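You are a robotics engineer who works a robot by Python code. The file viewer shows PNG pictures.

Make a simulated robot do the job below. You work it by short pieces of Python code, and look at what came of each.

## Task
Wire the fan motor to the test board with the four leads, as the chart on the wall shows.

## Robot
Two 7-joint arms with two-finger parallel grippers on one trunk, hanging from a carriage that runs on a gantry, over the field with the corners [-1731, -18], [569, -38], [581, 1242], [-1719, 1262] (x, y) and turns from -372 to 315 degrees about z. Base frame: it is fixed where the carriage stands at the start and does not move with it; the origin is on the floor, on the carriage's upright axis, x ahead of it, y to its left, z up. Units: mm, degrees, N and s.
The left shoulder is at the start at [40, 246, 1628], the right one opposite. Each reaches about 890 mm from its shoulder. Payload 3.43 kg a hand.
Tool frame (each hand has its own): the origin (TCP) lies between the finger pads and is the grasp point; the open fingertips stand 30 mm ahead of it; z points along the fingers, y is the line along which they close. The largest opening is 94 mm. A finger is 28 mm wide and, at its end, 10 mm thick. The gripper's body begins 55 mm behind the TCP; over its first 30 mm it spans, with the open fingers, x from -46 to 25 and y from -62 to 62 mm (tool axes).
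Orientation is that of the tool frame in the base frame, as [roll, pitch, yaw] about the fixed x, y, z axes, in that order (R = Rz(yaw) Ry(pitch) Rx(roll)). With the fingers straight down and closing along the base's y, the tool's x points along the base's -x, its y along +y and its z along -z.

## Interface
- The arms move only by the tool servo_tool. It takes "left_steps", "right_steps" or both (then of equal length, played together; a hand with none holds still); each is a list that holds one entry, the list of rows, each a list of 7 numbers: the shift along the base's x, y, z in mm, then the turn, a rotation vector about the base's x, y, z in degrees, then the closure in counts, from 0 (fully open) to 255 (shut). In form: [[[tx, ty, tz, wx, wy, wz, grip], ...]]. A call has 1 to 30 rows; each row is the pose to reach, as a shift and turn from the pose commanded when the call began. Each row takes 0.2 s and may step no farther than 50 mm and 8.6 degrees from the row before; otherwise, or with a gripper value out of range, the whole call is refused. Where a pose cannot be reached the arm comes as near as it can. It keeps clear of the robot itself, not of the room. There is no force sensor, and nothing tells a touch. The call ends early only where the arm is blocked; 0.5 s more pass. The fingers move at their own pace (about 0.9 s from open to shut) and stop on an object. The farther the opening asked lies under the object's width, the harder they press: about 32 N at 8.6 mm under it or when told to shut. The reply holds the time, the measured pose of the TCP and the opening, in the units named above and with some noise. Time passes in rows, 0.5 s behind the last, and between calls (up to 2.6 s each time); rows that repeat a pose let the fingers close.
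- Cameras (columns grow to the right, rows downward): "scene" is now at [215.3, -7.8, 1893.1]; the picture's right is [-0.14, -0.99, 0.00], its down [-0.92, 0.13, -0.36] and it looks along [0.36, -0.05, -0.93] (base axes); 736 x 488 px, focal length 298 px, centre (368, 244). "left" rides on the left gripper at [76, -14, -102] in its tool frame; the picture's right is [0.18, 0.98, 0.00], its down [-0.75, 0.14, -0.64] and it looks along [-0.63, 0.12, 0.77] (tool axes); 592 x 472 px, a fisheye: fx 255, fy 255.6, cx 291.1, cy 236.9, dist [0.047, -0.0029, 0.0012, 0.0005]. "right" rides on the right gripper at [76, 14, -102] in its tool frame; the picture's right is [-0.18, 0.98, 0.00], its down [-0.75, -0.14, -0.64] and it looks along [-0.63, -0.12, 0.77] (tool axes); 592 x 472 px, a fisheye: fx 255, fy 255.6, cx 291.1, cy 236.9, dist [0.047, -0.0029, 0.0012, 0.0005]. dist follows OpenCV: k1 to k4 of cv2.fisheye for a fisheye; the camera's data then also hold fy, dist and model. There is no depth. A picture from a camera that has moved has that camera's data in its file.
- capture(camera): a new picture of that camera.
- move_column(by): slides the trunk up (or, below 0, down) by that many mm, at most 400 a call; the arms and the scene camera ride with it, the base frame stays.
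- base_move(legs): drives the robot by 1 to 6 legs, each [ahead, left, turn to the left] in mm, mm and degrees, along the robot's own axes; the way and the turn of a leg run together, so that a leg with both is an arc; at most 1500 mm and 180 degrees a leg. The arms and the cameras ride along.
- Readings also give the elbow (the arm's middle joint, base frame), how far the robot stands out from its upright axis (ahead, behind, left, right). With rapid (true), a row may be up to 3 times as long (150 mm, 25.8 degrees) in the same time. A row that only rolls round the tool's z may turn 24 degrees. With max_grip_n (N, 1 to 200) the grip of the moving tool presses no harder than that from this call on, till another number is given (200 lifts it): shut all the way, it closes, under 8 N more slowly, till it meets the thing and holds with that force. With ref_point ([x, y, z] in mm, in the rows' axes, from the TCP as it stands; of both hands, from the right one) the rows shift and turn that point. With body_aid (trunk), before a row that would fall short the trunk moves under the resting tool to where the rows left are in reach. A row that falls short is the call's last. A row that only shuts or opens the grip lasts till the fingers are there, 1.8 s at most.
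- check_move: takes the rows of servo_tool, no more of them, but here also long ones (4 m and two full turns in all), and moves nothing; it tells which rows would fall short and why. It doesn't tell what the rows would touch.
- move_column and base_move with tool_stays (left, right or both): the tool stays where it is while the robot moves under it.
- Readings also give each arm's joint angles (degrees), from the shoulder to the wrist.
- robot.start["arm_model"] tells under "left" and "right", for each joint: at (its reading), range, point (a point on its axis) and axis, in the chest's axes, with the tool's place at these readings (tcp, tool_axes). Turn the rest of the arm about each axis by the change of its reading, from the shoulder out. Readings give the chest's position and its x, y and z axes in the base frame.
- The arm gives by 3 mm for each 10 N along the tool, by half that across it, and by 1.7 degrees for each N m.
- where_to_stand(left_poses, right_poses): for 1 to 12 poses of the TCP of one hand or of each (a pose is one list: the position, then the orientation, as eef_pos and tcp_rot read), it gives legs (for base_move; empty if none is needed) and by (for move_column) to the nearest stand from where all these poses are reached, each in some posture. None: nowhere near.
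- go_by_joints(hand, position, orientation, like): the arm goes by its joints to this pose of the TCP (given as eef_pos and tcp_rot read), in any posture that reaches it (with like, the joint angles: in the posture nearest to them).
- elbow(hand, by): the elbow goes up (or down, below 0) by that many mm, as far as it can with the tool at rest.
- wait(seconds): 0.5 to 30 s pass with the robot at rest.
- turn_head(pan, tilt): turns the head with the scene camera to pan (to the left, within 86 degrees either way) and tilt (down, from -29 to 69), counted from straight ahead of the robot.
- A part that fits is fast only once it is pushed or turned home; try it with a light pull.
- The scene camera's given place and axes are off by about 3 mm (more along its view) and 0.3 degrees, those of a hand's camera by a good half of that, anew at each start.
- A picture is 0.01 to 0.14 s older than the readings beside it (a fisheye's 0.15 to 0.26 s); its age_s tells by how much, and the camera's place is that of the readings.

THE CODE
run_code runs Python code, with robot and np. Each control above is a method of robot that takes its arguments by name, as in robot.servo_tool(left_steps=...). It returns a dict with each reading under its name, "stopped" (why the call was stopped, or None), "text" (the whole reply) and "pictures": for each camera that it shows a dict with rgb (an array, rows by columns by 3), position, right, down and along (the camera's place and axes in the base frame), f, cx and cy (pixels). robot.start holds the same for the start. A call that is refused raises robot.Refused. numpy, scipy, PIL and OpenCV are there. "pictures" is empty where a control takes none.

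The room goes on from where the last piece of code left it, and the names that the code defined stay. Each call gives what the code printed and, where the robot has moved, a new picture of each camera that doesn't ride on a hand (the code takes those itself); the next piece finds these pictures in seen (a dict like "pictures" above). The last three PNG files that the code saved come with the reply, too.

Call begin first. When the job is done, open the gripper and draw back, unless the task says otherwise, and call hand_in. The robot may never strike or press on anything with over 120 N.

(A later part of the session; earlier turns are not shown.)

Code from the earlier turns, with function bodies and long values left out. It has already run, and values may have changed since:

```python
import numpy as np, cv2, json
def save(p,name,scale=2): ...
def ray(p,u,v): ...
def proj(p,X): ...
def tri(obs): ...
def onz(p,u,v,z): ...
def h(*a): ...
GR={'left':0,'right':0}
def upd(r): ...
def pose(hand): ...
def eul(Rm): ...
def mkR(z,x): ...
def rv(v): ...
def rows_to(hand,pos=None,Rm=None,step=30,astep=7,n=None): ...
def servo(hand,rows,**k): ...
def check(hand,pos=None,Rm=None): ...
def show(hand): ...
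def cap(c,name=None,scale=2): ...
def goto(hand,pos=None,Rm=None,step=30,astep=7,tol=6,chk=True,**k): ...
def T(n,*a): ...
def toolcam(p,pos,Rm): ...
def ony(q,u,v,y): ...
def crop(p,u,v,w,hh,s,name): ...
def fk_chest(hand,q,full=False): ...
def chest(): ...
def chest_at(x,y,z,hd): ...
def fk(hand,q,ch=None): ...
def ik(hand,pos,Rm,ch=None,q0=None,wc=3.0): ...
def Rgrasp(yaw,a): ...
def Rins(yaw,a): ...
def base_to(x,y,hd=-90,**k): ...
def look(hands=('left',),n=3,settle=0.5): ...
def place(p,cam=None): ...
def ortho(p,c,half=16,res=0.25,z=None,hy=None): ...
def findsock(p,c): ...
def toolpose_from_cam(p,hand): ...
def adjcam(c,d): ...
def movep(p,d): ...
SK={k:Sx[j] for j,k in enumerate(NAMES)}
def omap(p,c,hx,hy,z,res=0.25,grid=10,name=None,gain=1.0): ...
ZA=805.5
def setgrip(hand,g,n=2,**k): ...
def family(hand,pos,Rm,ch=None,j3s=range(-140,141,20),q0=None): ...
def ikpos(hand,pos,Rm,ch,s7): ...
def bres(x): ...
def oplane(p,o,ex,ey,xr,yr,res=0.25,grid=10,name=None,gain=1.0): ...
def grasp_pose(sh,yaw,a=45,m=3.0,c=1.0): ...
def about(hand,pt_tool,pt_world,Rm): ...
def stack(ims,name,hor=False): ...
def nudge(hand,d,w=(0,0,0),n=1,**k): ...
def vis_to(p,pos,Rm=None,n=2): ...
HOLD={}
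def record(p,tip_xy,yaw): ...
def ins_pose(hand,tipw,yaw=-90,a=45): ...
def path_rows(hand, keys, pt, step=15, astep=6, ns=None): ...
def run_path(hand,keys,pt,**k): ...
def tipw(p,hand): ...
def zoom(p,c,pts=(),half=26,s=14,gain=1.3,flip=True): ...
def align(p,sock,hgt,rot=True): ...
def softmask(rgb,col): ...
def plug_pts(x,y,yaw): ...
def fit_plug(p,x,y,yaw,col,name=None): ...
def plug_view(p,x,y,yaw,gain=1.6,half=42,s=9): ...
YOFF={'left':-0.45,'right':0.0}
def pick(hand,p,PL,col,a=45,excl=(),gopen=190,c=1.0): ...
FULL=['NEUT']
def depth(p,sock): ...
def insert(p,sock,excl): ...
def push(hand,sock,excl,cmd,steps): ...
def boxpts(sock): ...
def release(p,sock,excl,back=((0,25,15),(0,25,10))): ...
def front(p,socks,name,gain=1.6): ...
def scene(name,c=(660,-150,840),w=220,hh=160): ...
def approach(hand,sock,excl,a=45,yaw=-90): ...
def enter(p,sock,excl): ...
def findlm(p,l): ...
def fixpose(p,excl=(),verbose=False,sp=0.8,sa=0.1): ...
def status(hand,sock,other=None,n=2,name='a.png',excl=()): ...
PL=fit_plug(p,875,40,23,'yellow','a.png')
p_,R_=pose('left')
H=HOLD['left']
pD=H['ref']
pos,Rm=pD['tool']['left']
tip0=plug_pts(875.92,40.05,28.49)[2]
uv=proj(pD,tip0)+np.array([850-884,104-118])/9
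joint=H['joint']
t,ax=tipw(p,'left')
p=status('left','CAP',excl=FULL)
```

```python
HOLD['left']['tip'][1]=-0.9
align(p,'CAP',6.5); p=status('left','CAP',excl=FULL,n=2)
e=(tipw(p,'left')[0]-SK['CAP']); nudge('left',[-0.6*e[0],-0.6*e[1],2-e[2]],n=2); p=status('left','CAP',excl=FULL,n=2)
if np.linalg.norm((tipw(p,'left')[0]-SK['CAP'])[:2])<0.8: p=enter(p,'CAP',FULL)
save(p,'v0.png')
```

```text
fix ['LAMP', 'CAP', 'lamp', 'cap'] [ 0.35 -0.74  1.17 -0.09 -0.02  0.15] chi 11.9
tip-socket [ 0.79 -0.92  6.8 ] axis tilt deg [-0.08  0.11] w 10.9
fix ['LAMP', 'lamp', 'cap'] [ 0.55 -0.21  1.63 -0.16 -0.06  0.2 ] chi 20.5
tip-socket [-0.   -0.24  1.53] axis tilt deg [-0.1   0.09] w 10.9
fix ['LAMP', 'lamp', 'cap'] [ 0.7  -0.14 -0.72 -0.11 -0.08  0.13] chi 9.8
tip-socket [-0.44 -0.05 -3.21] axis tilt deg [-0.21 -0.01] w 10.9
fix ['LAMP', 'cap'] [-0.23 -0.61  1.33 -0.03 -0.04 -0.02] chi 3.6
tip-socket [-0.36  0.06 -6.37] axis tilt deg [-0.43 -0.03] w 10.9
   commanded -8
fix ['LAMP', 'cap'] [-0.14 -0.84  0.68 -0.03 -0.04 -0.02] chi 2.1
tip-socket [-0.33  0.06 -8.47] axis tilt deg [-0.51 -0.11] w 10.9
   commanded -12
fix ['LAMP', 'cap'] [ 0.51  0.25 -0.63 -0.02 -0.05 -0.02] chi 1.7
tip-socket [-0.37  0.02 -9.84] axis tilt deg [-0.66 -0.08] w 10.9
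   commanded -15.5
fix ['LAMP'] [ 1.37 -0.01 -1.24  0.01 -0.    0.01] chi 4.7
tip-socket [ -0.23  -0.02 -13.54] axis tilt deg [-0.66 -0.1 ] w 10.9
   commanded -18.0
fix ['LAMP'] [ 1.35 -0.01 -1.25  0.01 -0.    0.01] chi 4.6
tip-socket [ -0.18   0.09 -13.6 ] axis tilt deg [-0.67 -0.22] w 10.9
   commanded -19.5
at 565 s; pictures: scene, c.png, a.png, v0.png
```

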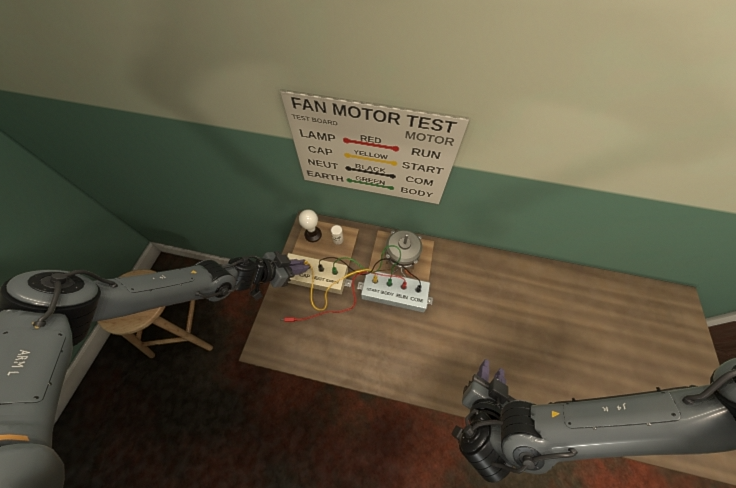

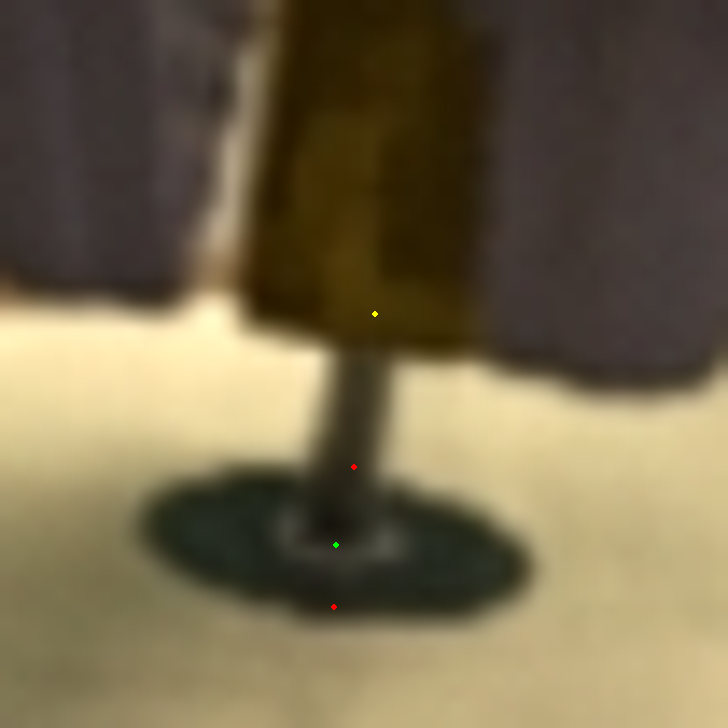

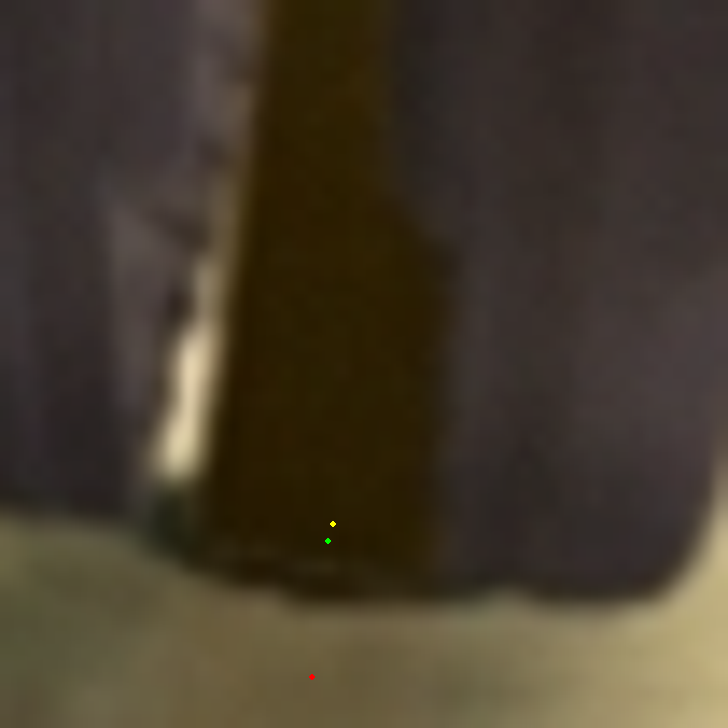

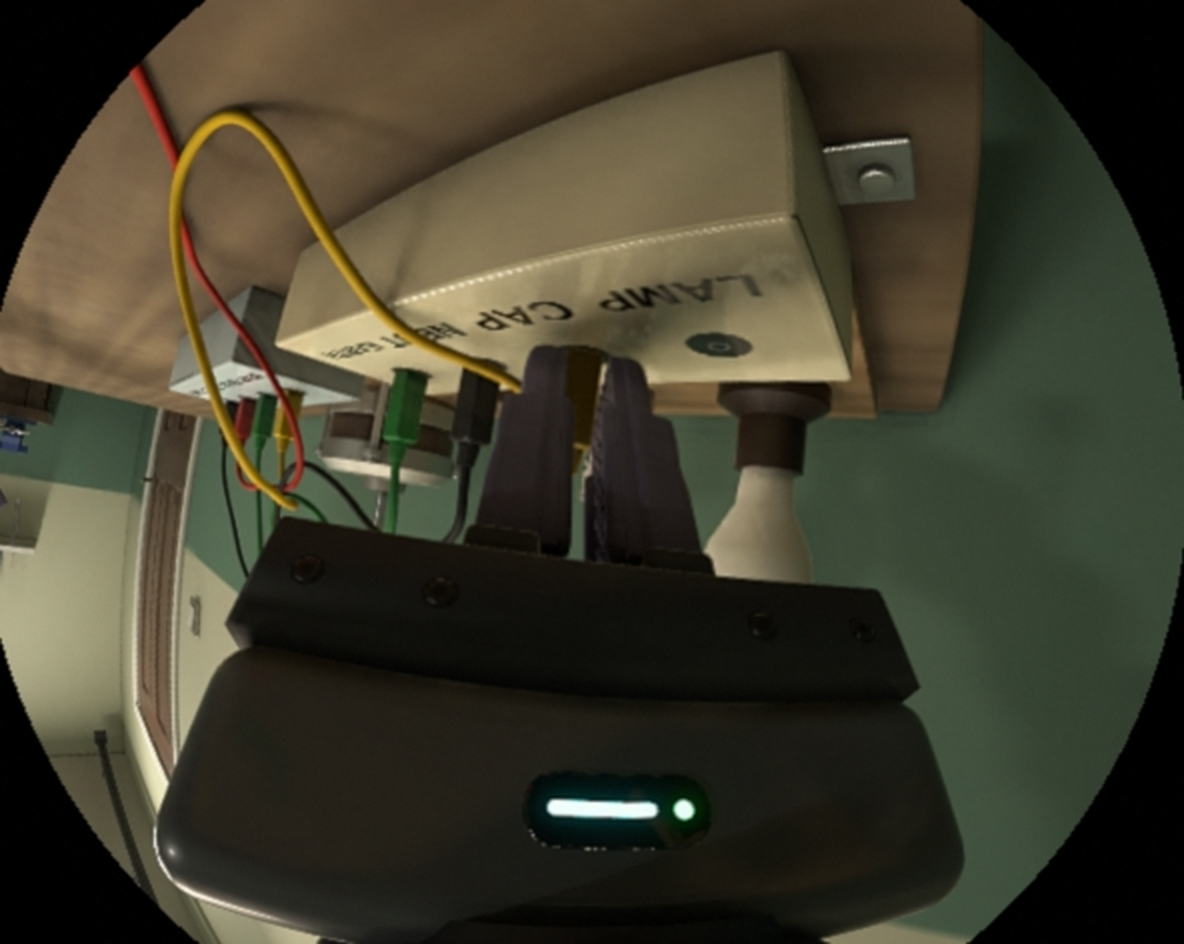

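```python
p=release(p,'CAP',FULL,back=((17,19,15),(17,19,15))); FULL.append('CAP')
GR['left']=100
goto('left',[830,-120,925],Rins(-90,45)); p=fixpose(look('left',n=2),FULL,True)
front(p,['CAP','NEUT','EARTH'],'c.png',gain=1.5); save(p,'v0.png'); scene('b.png',(760,-150,840))
```

```text
fix ['LAMP', 'cap'] [ 1.24 -0.08 -1.3  -0.   -0.01  0.  ] chi 4.5
tip-socket [ -0.14   0.23 -13.69] axis tilt deg [-0.09  0.2 ] w 10.9
   pulled 1 mm: depth -13.69 was -13.6
left [859.8, -200.8, 881.6] [-179.7, 45.2, 48.0] w 26.0 j [58.2, 47.7, -117.6, 70.6, 8.2, 8.0, 74.9] el [1038.8, 96.1, 1301.4]
fix ['LAMP', 'lamp'] [-0.17 -0.53  0.28  0.01 -0.   -0.03] chi 1.3
fix ['LAMP', 'lamp', 'neut', 'neut', 'earth'] [ 0.35  0.31  0.69 -0.08 -0.08  0.03] chi 5.3
at 577 s; pictures: scene, c.png, v0.png, b.png
```

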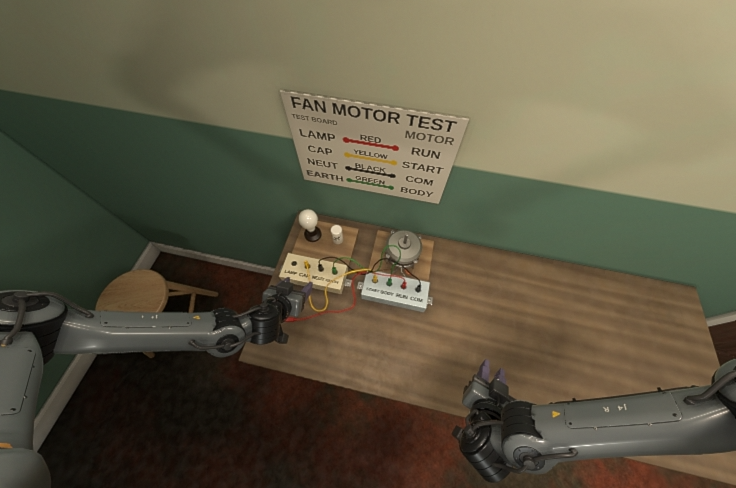

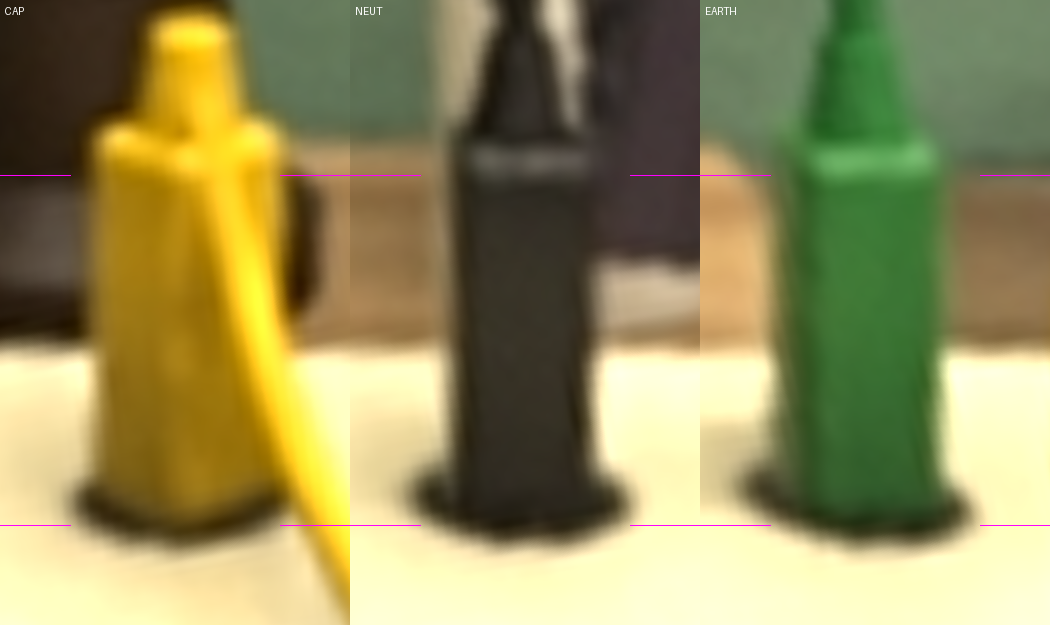

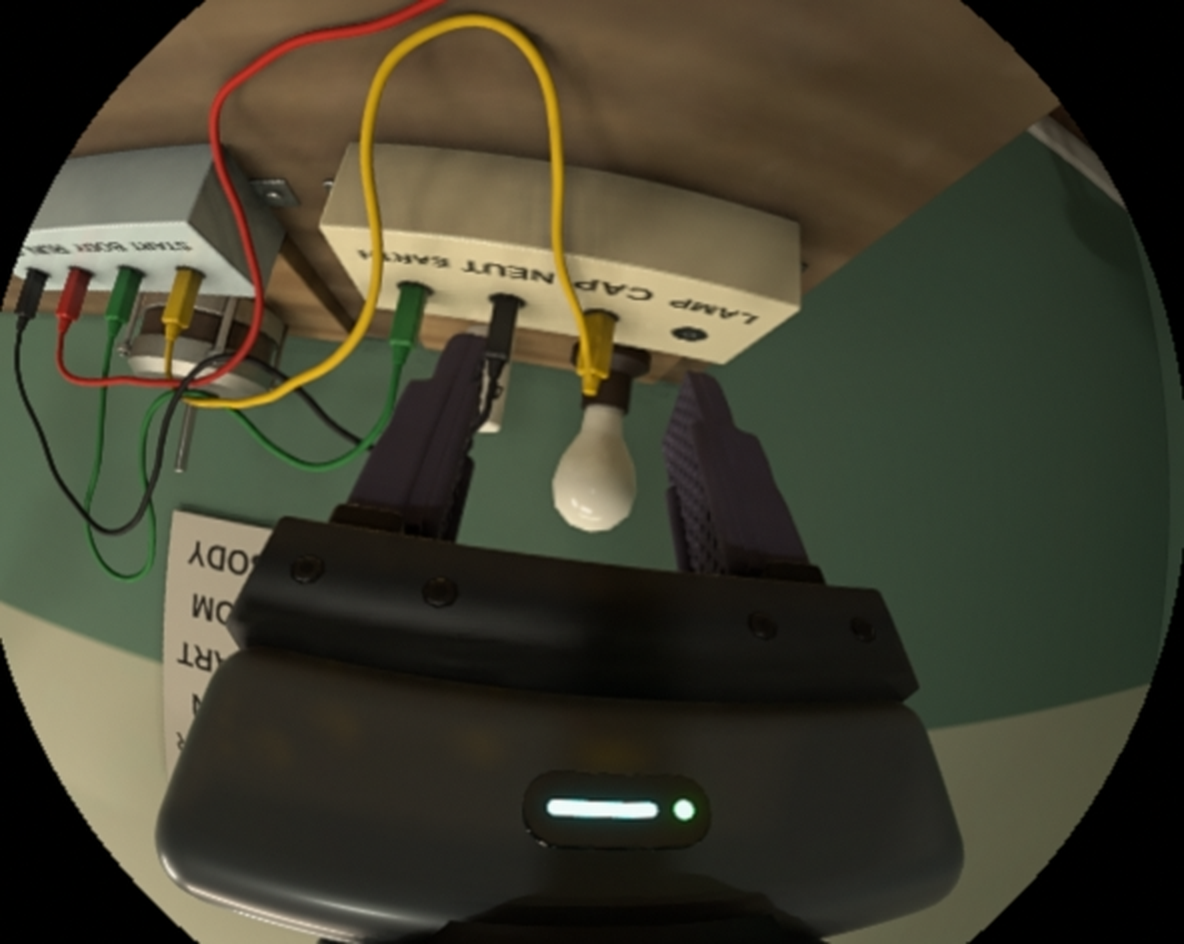

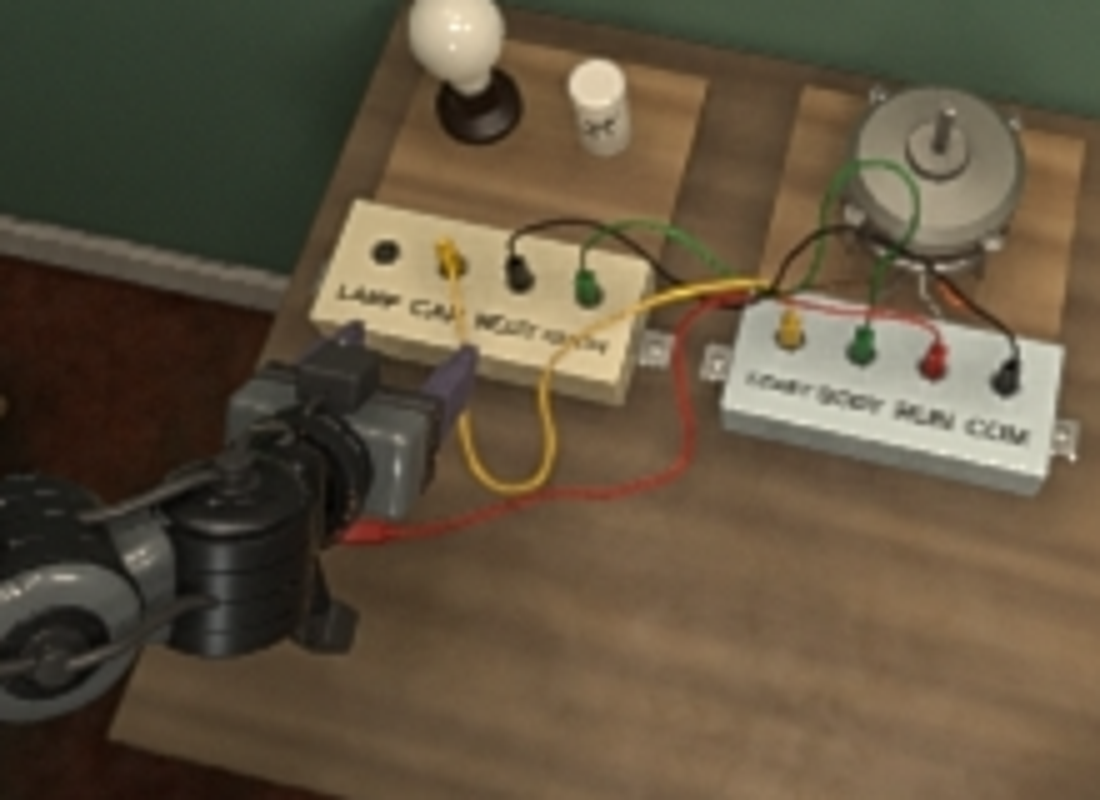

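```python
GR['left']=170; A=40
goto('left',[850,-70,975]); show('left')
pg,Rg=grasp_pose([866,-52],12,A); print(pg)
run_path('left',[(pg+[0,0,120],Rg)],np.zeros(3)); show('left')
goto('left',pg+[0,0,20],Rg,step=15); show('left')
p=fixpose(look('left',n=2),FULL,verbose=True); PL=fit_plug(p,866,-52,12,'red','a.png'); save(p,'v0.png')
pg,Rg=grasp_pose(PL[:2],PL[2],A); print(check('left',pg,Rg))
```

```text
left [851.5, -71.8, 974.3] [179.9, 44.9, 89.8] w 30.8 j [53.3, 65.0, -116.7, 117.3, 25.1, -50.2, 81.4] el [1099.2, 171.2, 1335.9]
[833.71 -58.86 832.98]
left [832.4, -57.2, 955.4] [180.0, -40.0, 11.9] w 30.8 j [80.4, 9.9, -135.7, 82.1, -82.1, -5.0, 89.6] el [843.4, -31.6, 1368.9]
left [833.1, -60.4, 850.1] [179.9, -40.0, 12.1] w 30.8 j [65.1, 3.1, -138.3, 56.5, -75.1, -6.5, 79.4] el [801.5, 3.4, 1284.4]
fix ['LAMP', 'lamp'] [ 0.34  0.2   0.55 -0.03 -0.01  0.  ] chi 1.1
plug [867.   -50.9   16.2    0.56   0.01]
every row is in reach
at 586 s; pictures: scene, a.png, v0.png
```

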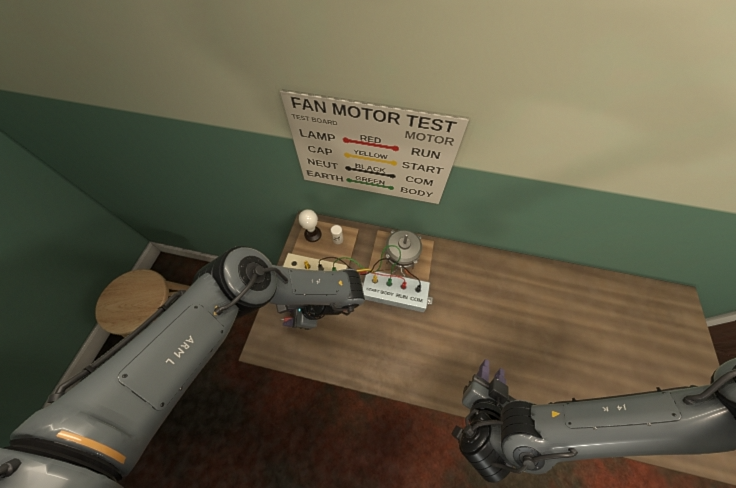

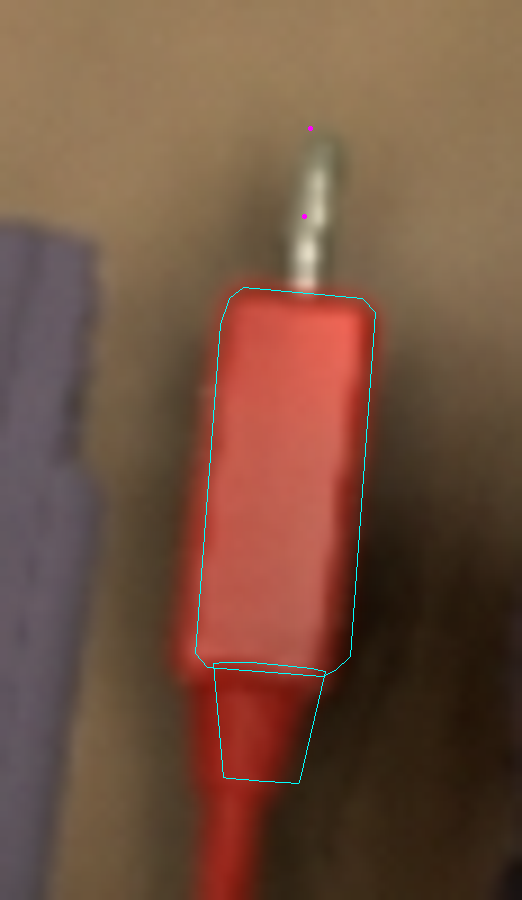

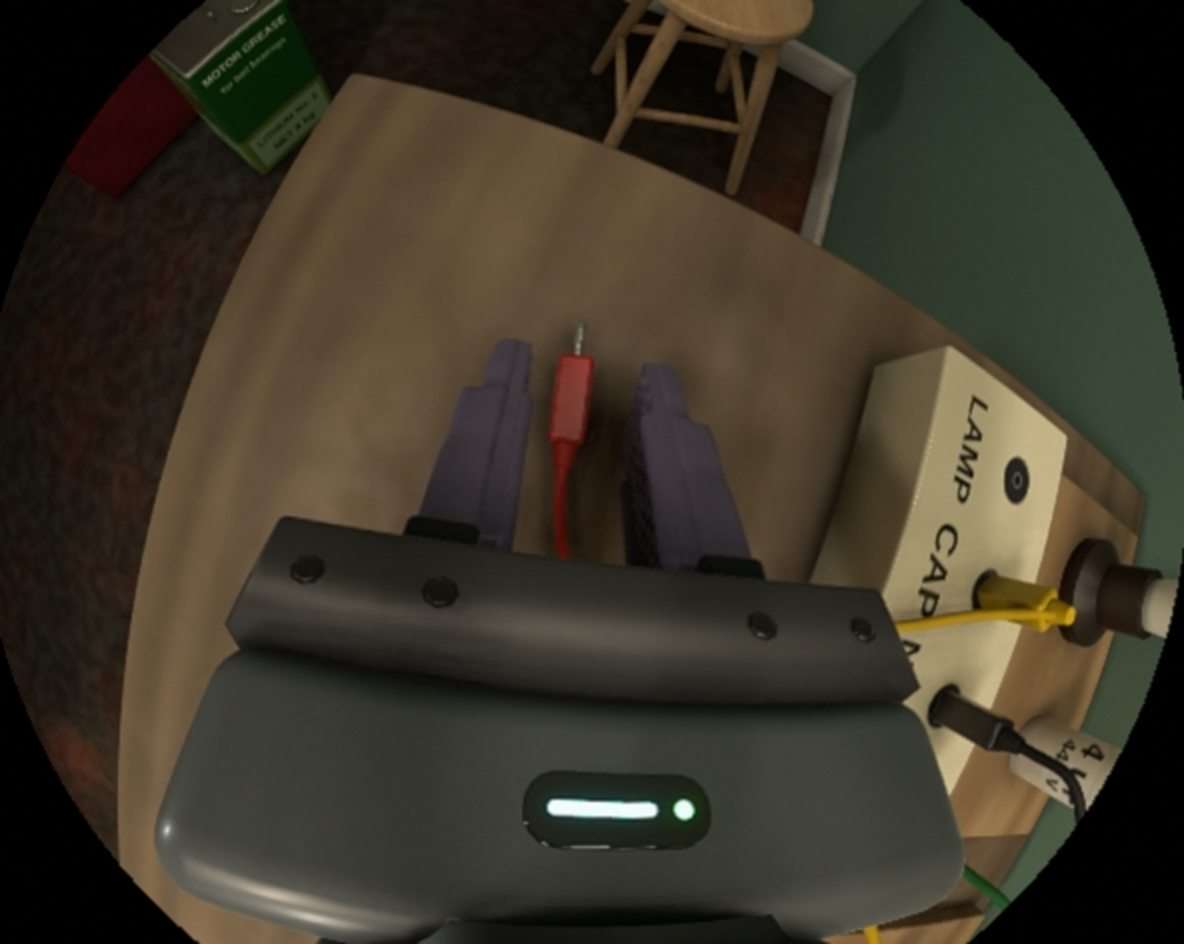

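```python
pick('left',p,(866.9,-51.1,13.2),'black',a=A,excl=FULL,c=1.3)
omap(HOLD['left']['ref'],[865,-52],24,14,805.5,res=0.05,grid=2,gain=1.6,name='b.png');
```

```text
err [0.43 0.71 4.48]
fix ['LAMP', 'lamp'] [-0.19 -0.38 -1.    0.05  0.01  0.02] chi 3.0
err [-0.66  0.46  0.32]
left [834.2, -57.8, 834.4] [179.9, -40.5, 13.1] w 11.1 j [61.0, 1.6, -136.8, 48.8, -75.2, -7.1, 76.1] el [792.6, 14.1, 1264.6]
moved by [-0.03  0.07 -0.44]
[18.67  0.55 52.25] [ 0.77 -0.    0.64]
at 594 s; pictures: scene, a.png, b.png
```

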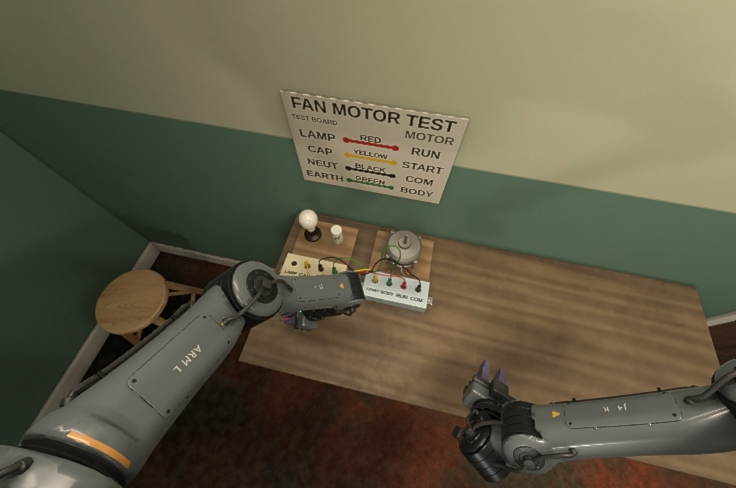

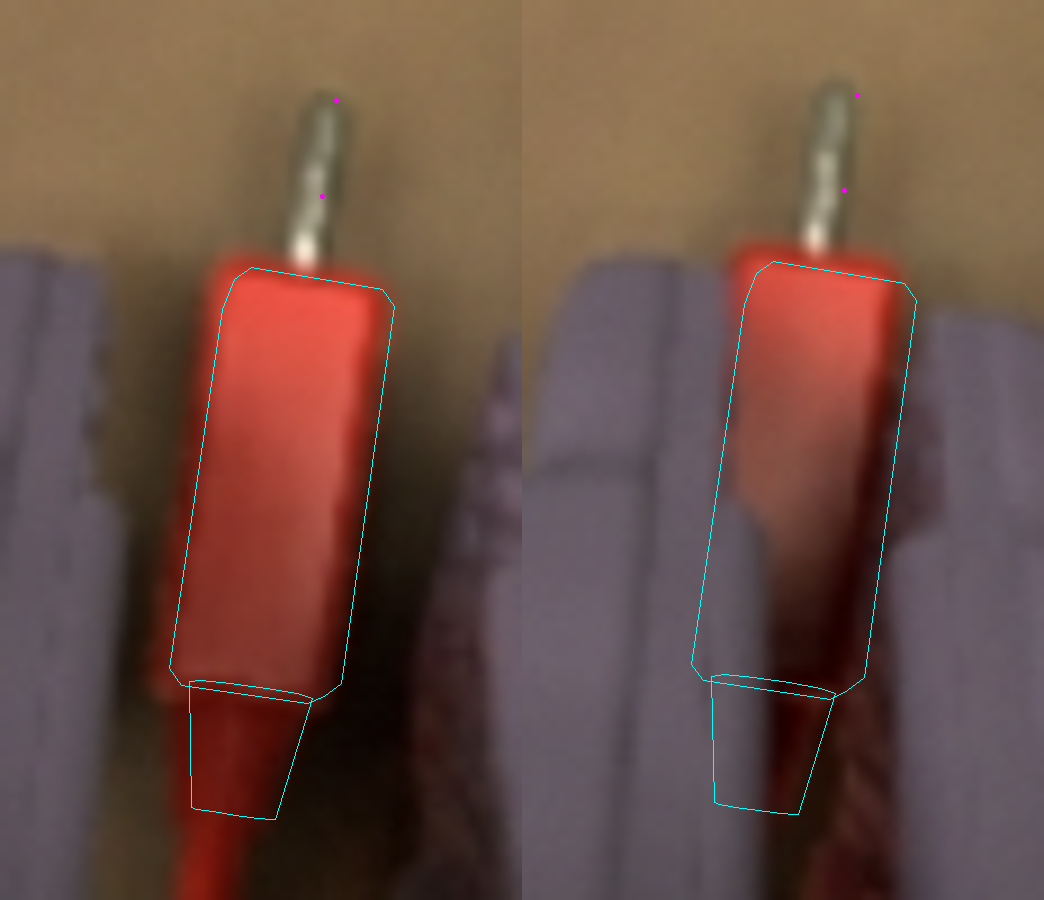

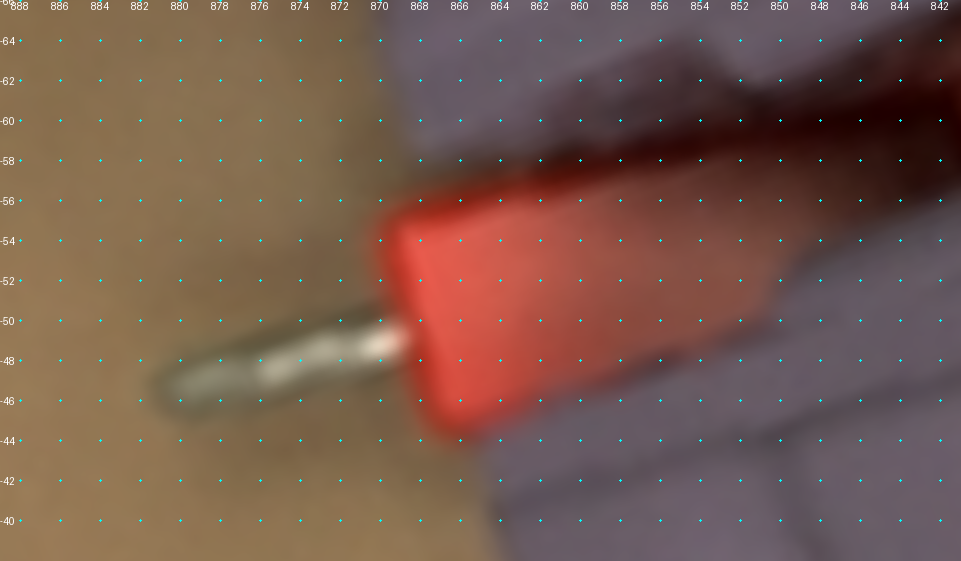

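```python
H=HOLD['left']; pD=H['ref']; pos,Rm=pD['tool']['left']; H['tip']=Rm.T@(np.array([881.6,-46.3,ZA])-pos); print(H['tip']); H['tip'][1]=-0.65; H['joint']=H['tip']-51*H['ax']
p_,R_=pose('left'); joint=H['joint']
run_path('left',[(p_+[-3,5,30],R_),(p_+[-5,0,95],R_)],joint,step=10); show('left')
run_path('left',[ins_pose('left',[850,-110,880],yaw=-100,a=A)],joint); show('left')
run_path('left',[ins_pose('left',[880,-180,872],yaw=-100,a=A)],joint,step=10); show('left')
p=look('left',n=1); save(p,'v0.png'); scene('b.png',(720,-150,840))
```

```text
[19.26 -0.77 52.84]
left [831.1, -58.7, 927.5] [-179.7, -40.5, 13.1] w 11.0 j [74.8, 9.7, -131.8, 74.4, -84.2, -7.7, 86.3] el [837.6, -22.6, 1339.0]
left [854.6, -81.3, 929.0] [-179.8, 50.3, 80.2] w 11.0 j [50.1, 60.7, -120.8, 105.3, 35.0, -34.4, 74.5] el [1087.8, 161.1, 1310.3]
left [885.4, -152.8, 921.7] [179.5, 50.1, 79.7] w 11.0 j [53.8, 58.1, -116.6, 94.0, 22.9, -28.1, 84.0] el [1079.3, 142.2, 1316.1]
at 604 s; pictures: scene, v0.png, b.png
```

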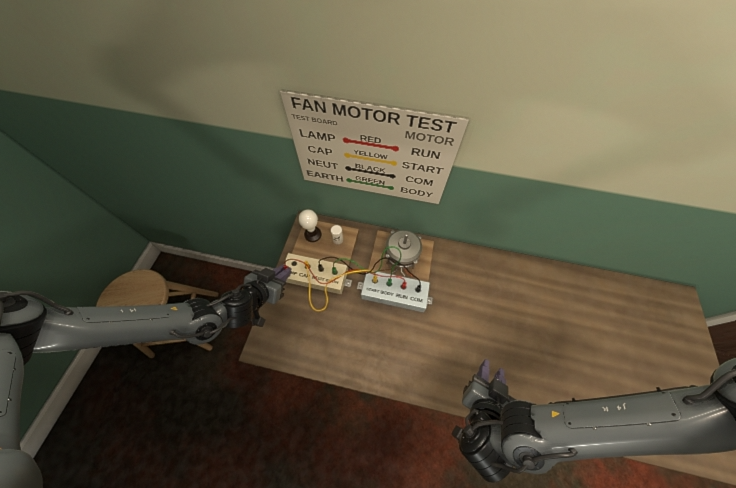

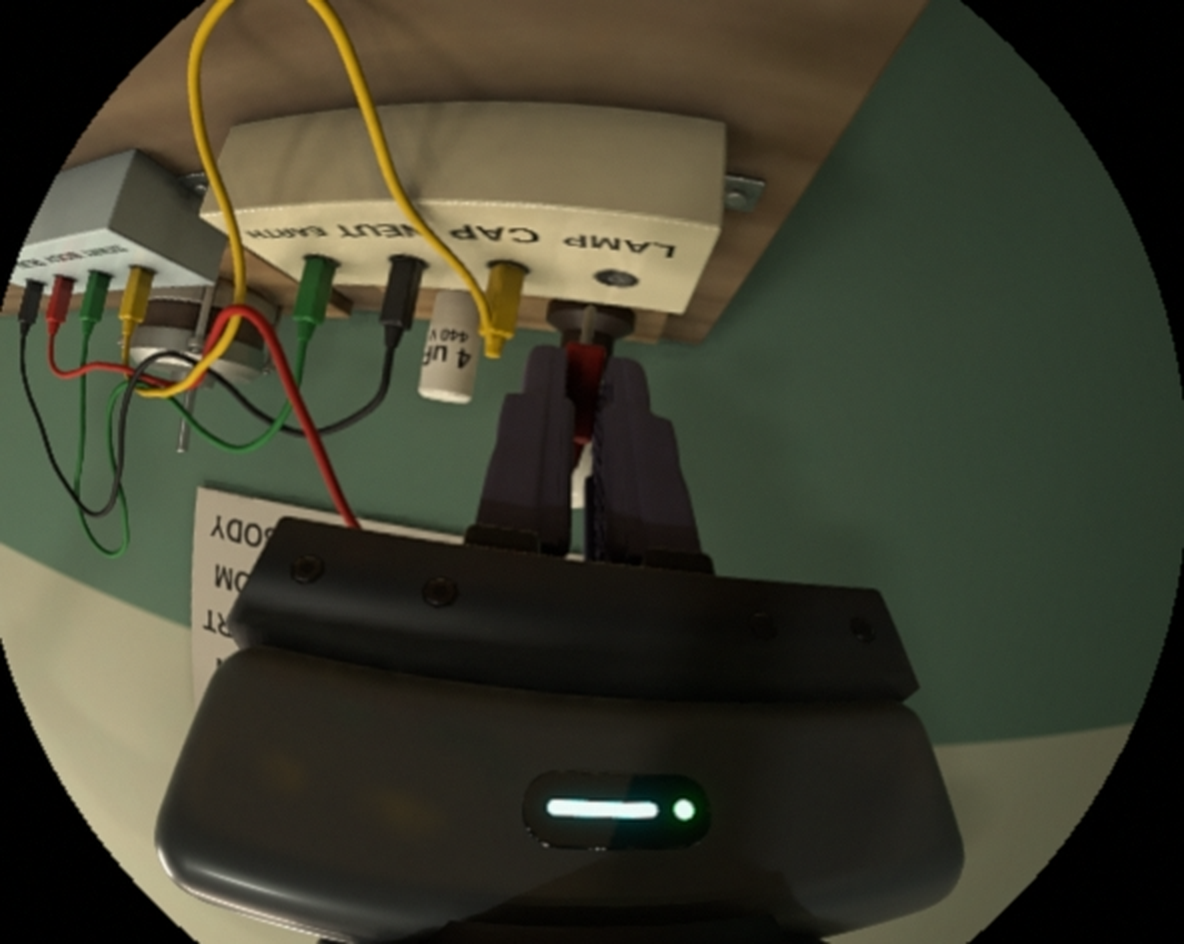

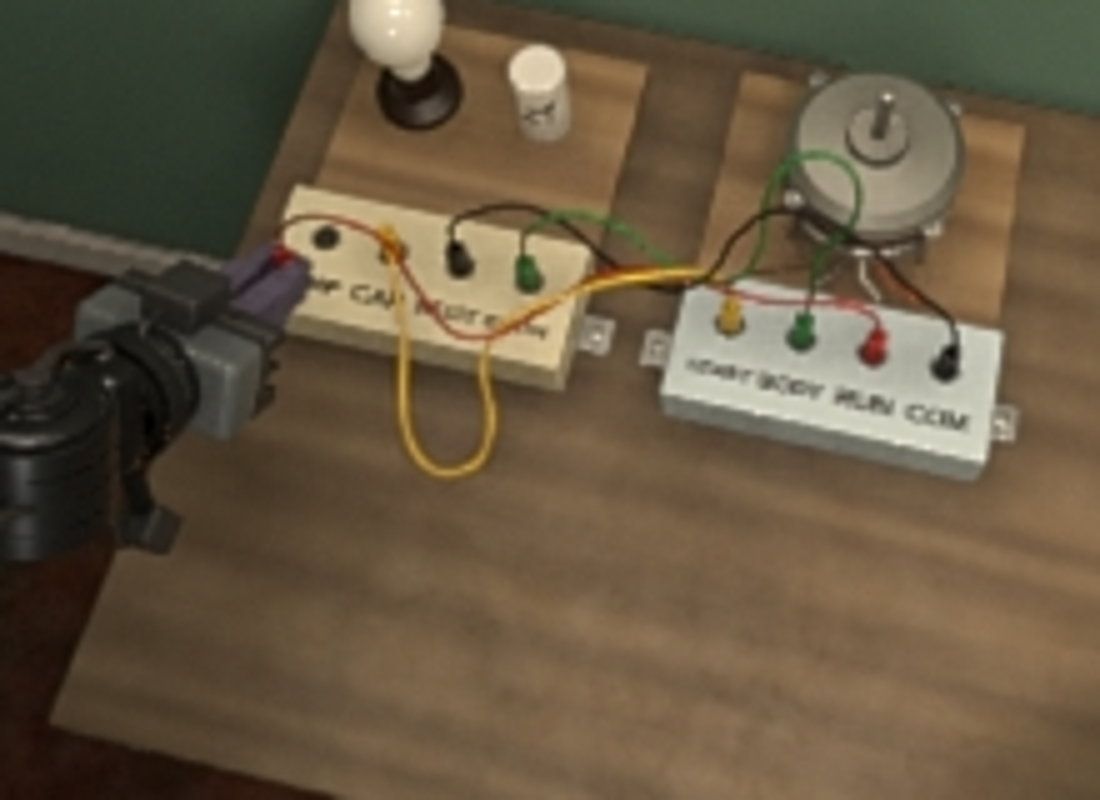

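```python
run_path('left',[ins_pose('left',SK['LAMP']+[0,8,18],yaw=-100,a=A),ins_pose('left',SK['LAMP']+[0,0,10],yaw=-100,a=A)],joint,step=10); show('left')
p=status('left','LAMP',excl=FULL,n=2); align(p,'LAMP',6.5)
p=status('left','LAMP',excl=FULL,n=2); save(p,'v0.png')
```

```text
left [891.8, -193.8, 901.8] [-179.8, 50.3, 80.3] w 11.0 j [54.2, 52.6, -115.5, 83.5, 19.5, -23.5, 89.2] el [1056.8, 120.7, 1305.5]
fix ['lamp', 'cap', 'neut'] [-0.72 -0.25  0.32 -0.    0.01 -0.  ] chi 1.1
tip-socket [ 0.53 -1.05  8.81] axis tilt deg [-0.17 -0.18] w 11.0
fix ['LAMP', 'lamp', 'cap', 'neut'] [ 0.97  0.71  0.88 -0.14 -0.03 -0.03] chi 10.1
tip-socket [0.23 0.29 7.33] axis tilt deg [-0.14 -0.32] w 11.0
at 609 s; pictures: scene, a.png, v0.png
```

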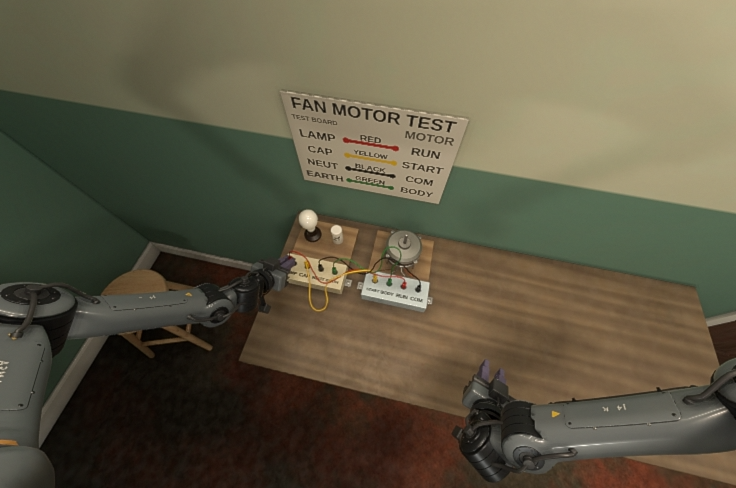

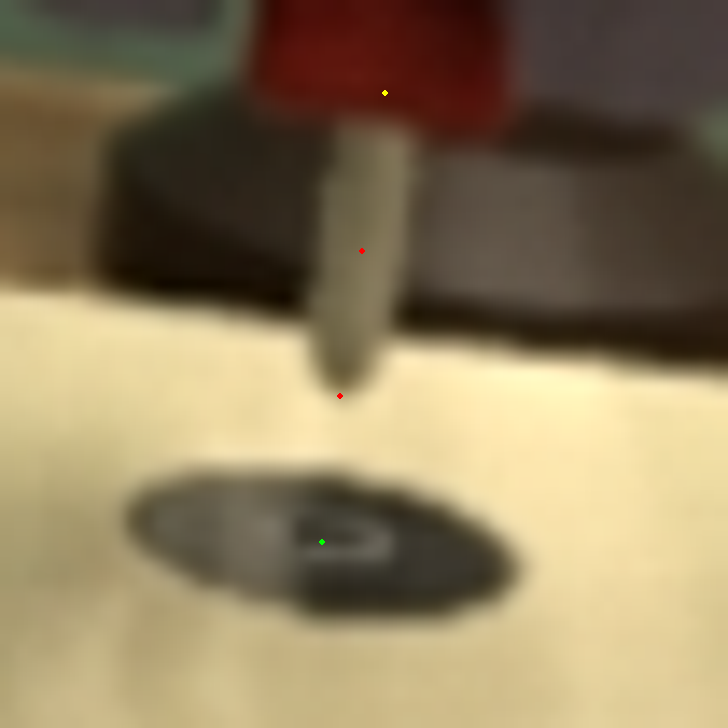

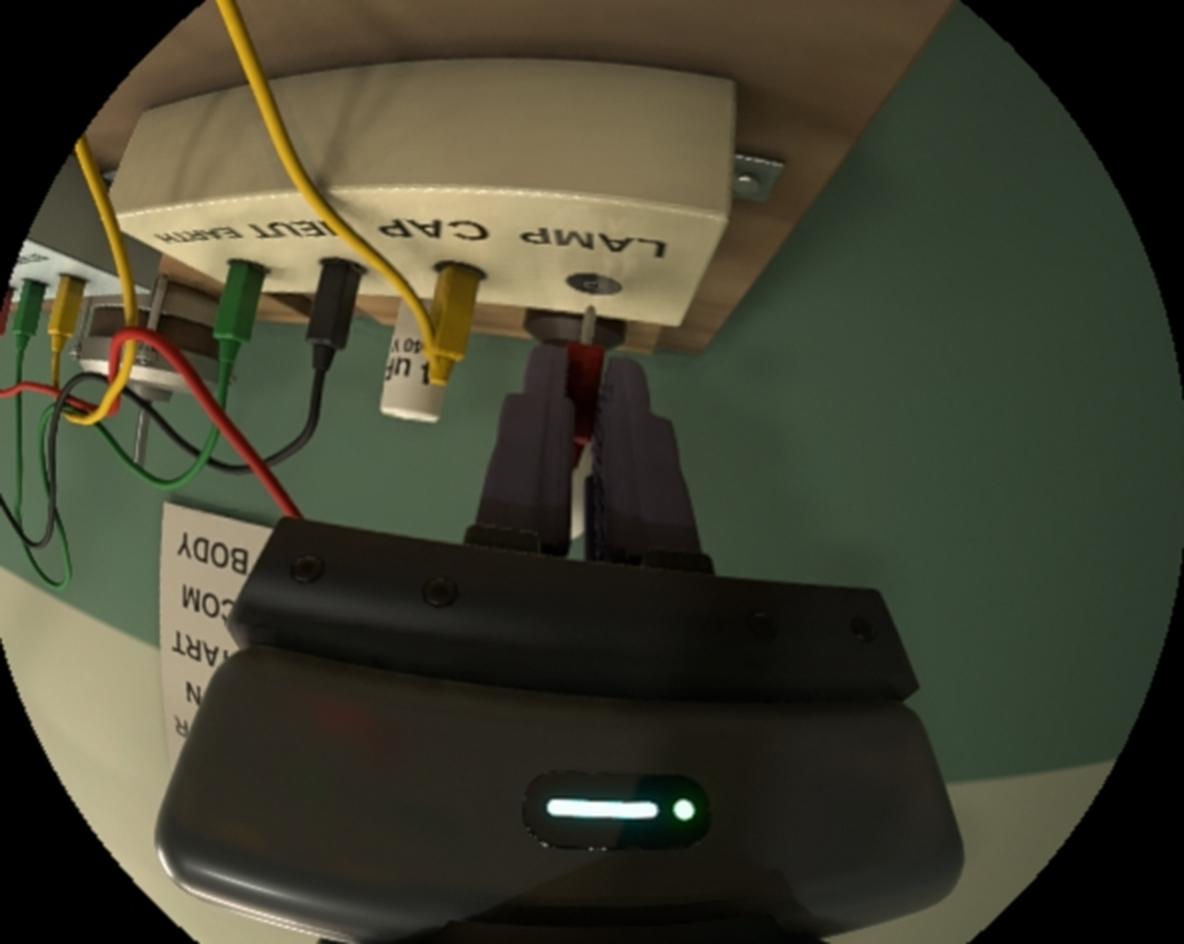

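```python
nudge('left',[-0.1,0,-5.3],n=2); p=status('left','LAMP',excl=FULL,n=2)
if np.linalg.norm((tipw(p,'left')[0]-SK['LAMP'])[:2])<0.85: p=enter(p,'LAMP',FULL)
```

```text
fix ['lamp', 'cap', 'neut'] [ 0.57  0.4  -0.24  0.01  0.04 -0.  ] chi 1.3
tip-socket [-0.    0.34  1.52] axis tilt deg [-0.19 -0.12] w 11.0
fix ['cap', 'neut'] [ 0.83  0.27  1.15  0.    0.03 -0.03] chi 3.6
tip-socket [ 0.09 -0.69 -3.02] axis tilt deg [-0.17 -0.48] w 11.0
fix ['cap', 'neut'] [ 0.08  0.47  1.21  0.01  0.01 -0.03] chi 2.8
tip-socket [-0.21 -1.22 -6.66] axis tilt deg [-0.26 -0.66] w 11.0
   commanded -8
fix ['cap'] [ 0.52 -0.34  0.17 -0.   -0.    0.  ] chi 0.7
tip-socket [-0.12 -1.14 -9.2 ] axis tilt deg [-0.37 -0.65] w 11.0
   commanded -12
fix ['cap'] [ 0.1  -0.04 -0.05 -0.   -0.    0.  ] chi 0.0
tip-socket [ -0.4   -1.54 -11.92] axis tilt deg [-0.31 -0.66] w 11.0
   commanded -15.5
fix ['cap'] [-0.03  0.12 -0.36  0.   -0.01 -0.  ] chi 0.2
tip-socket [  0.29  -0.45 -14.02] axis tilt deg [-0.33 -0.86] w 11.0
   commanded -18.0
fix ['cap'] [-0.02  0.13 -0.4   0.   -0.01 -0.  ] chi 0.3
tip-socket [  0.28  -0.53 -14.01] axis tilt deg [-0.35 -0.96] w 11.0
   commanded -19.5
at 622 s; pictures: scene, c.png, a.png
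```

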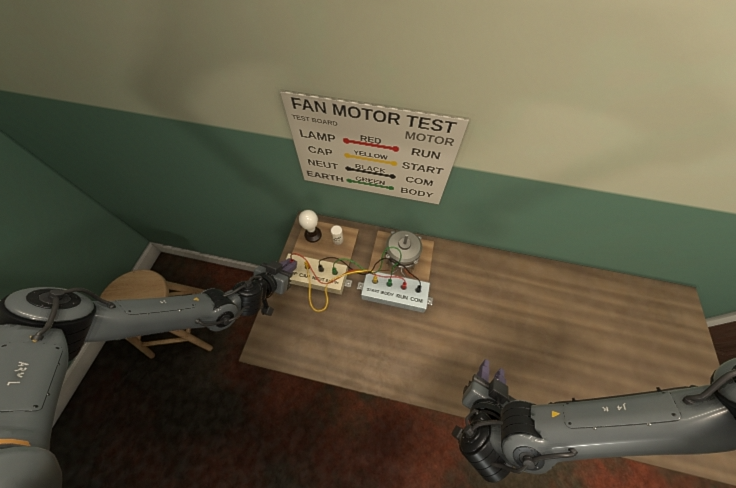

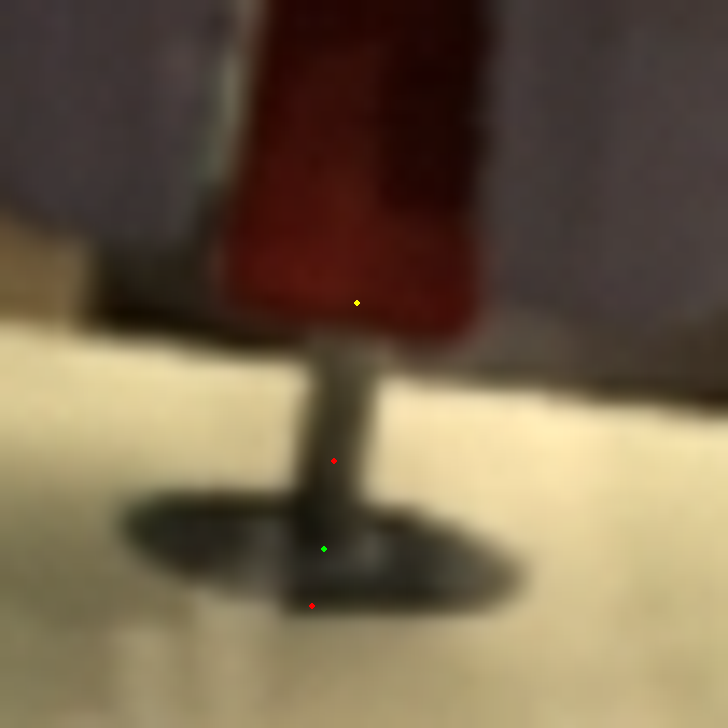

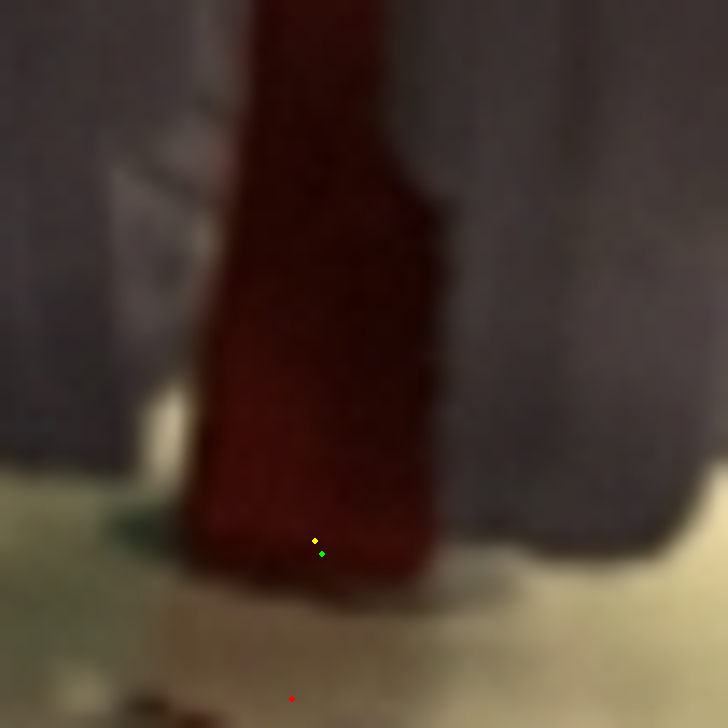

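```python
p=release(p,'LAMP',FULL,back=((4,25,14),(6,35,25))); FULL.append('LAMP')
GR['left']=0
goto('left',[880,-80,965],Rins(-90,55)); 
goto('left',[822,-95,965],Rins(-90,60)); show('left')
pL=fixpose(look('left',n=3),FULL,True); save(pL,'v0.png')
front(pL,['LAMP','CAP','NEUT','EARTH'],'c.png',gain=1.5)
scene('b.png',(690,-200,850))
```

```text
fix ['cap'] [ 0.02  0.1  -0.35  0.   -0.01 -0.  ] chi 0.2
tip-socket [  0.27  -0.29 -14.07] axis tilt deg [-0.09 -0.19] w 11.0
   pulled 1 mm: depth -14.07 was -14.01
left [888.9, -193.2, 878.3] [-179.6, 50.2, 80.5] w 25.8 j [50.8, 49.8, -114.3, 78.5, 20.7, -21.7, 89.6] el [1045.2, 121.8, 1283.5]
fix ['lamp', 'cap', 'neut'] [-0.34 -0.19 -0.58  0.   -0.02 -0.01] chi 1.1
left [821.4, -95.0, 965.5] [179.5, 30.0, 90.2] w 94.1 j [61.3, 57.5, -106.1, 112.2, -27.0, -48.3, 119.8] el [1074.3, 124.4, 1344.2]
fix ['lamp', 'cap', 'neut', 'neut', 'body'] [ 1.    0.79 -0.02  0.02 -0.01 -0.01] chi 2.6
at 634 s; pictures: scene, v0.png, c.png, b.png
```

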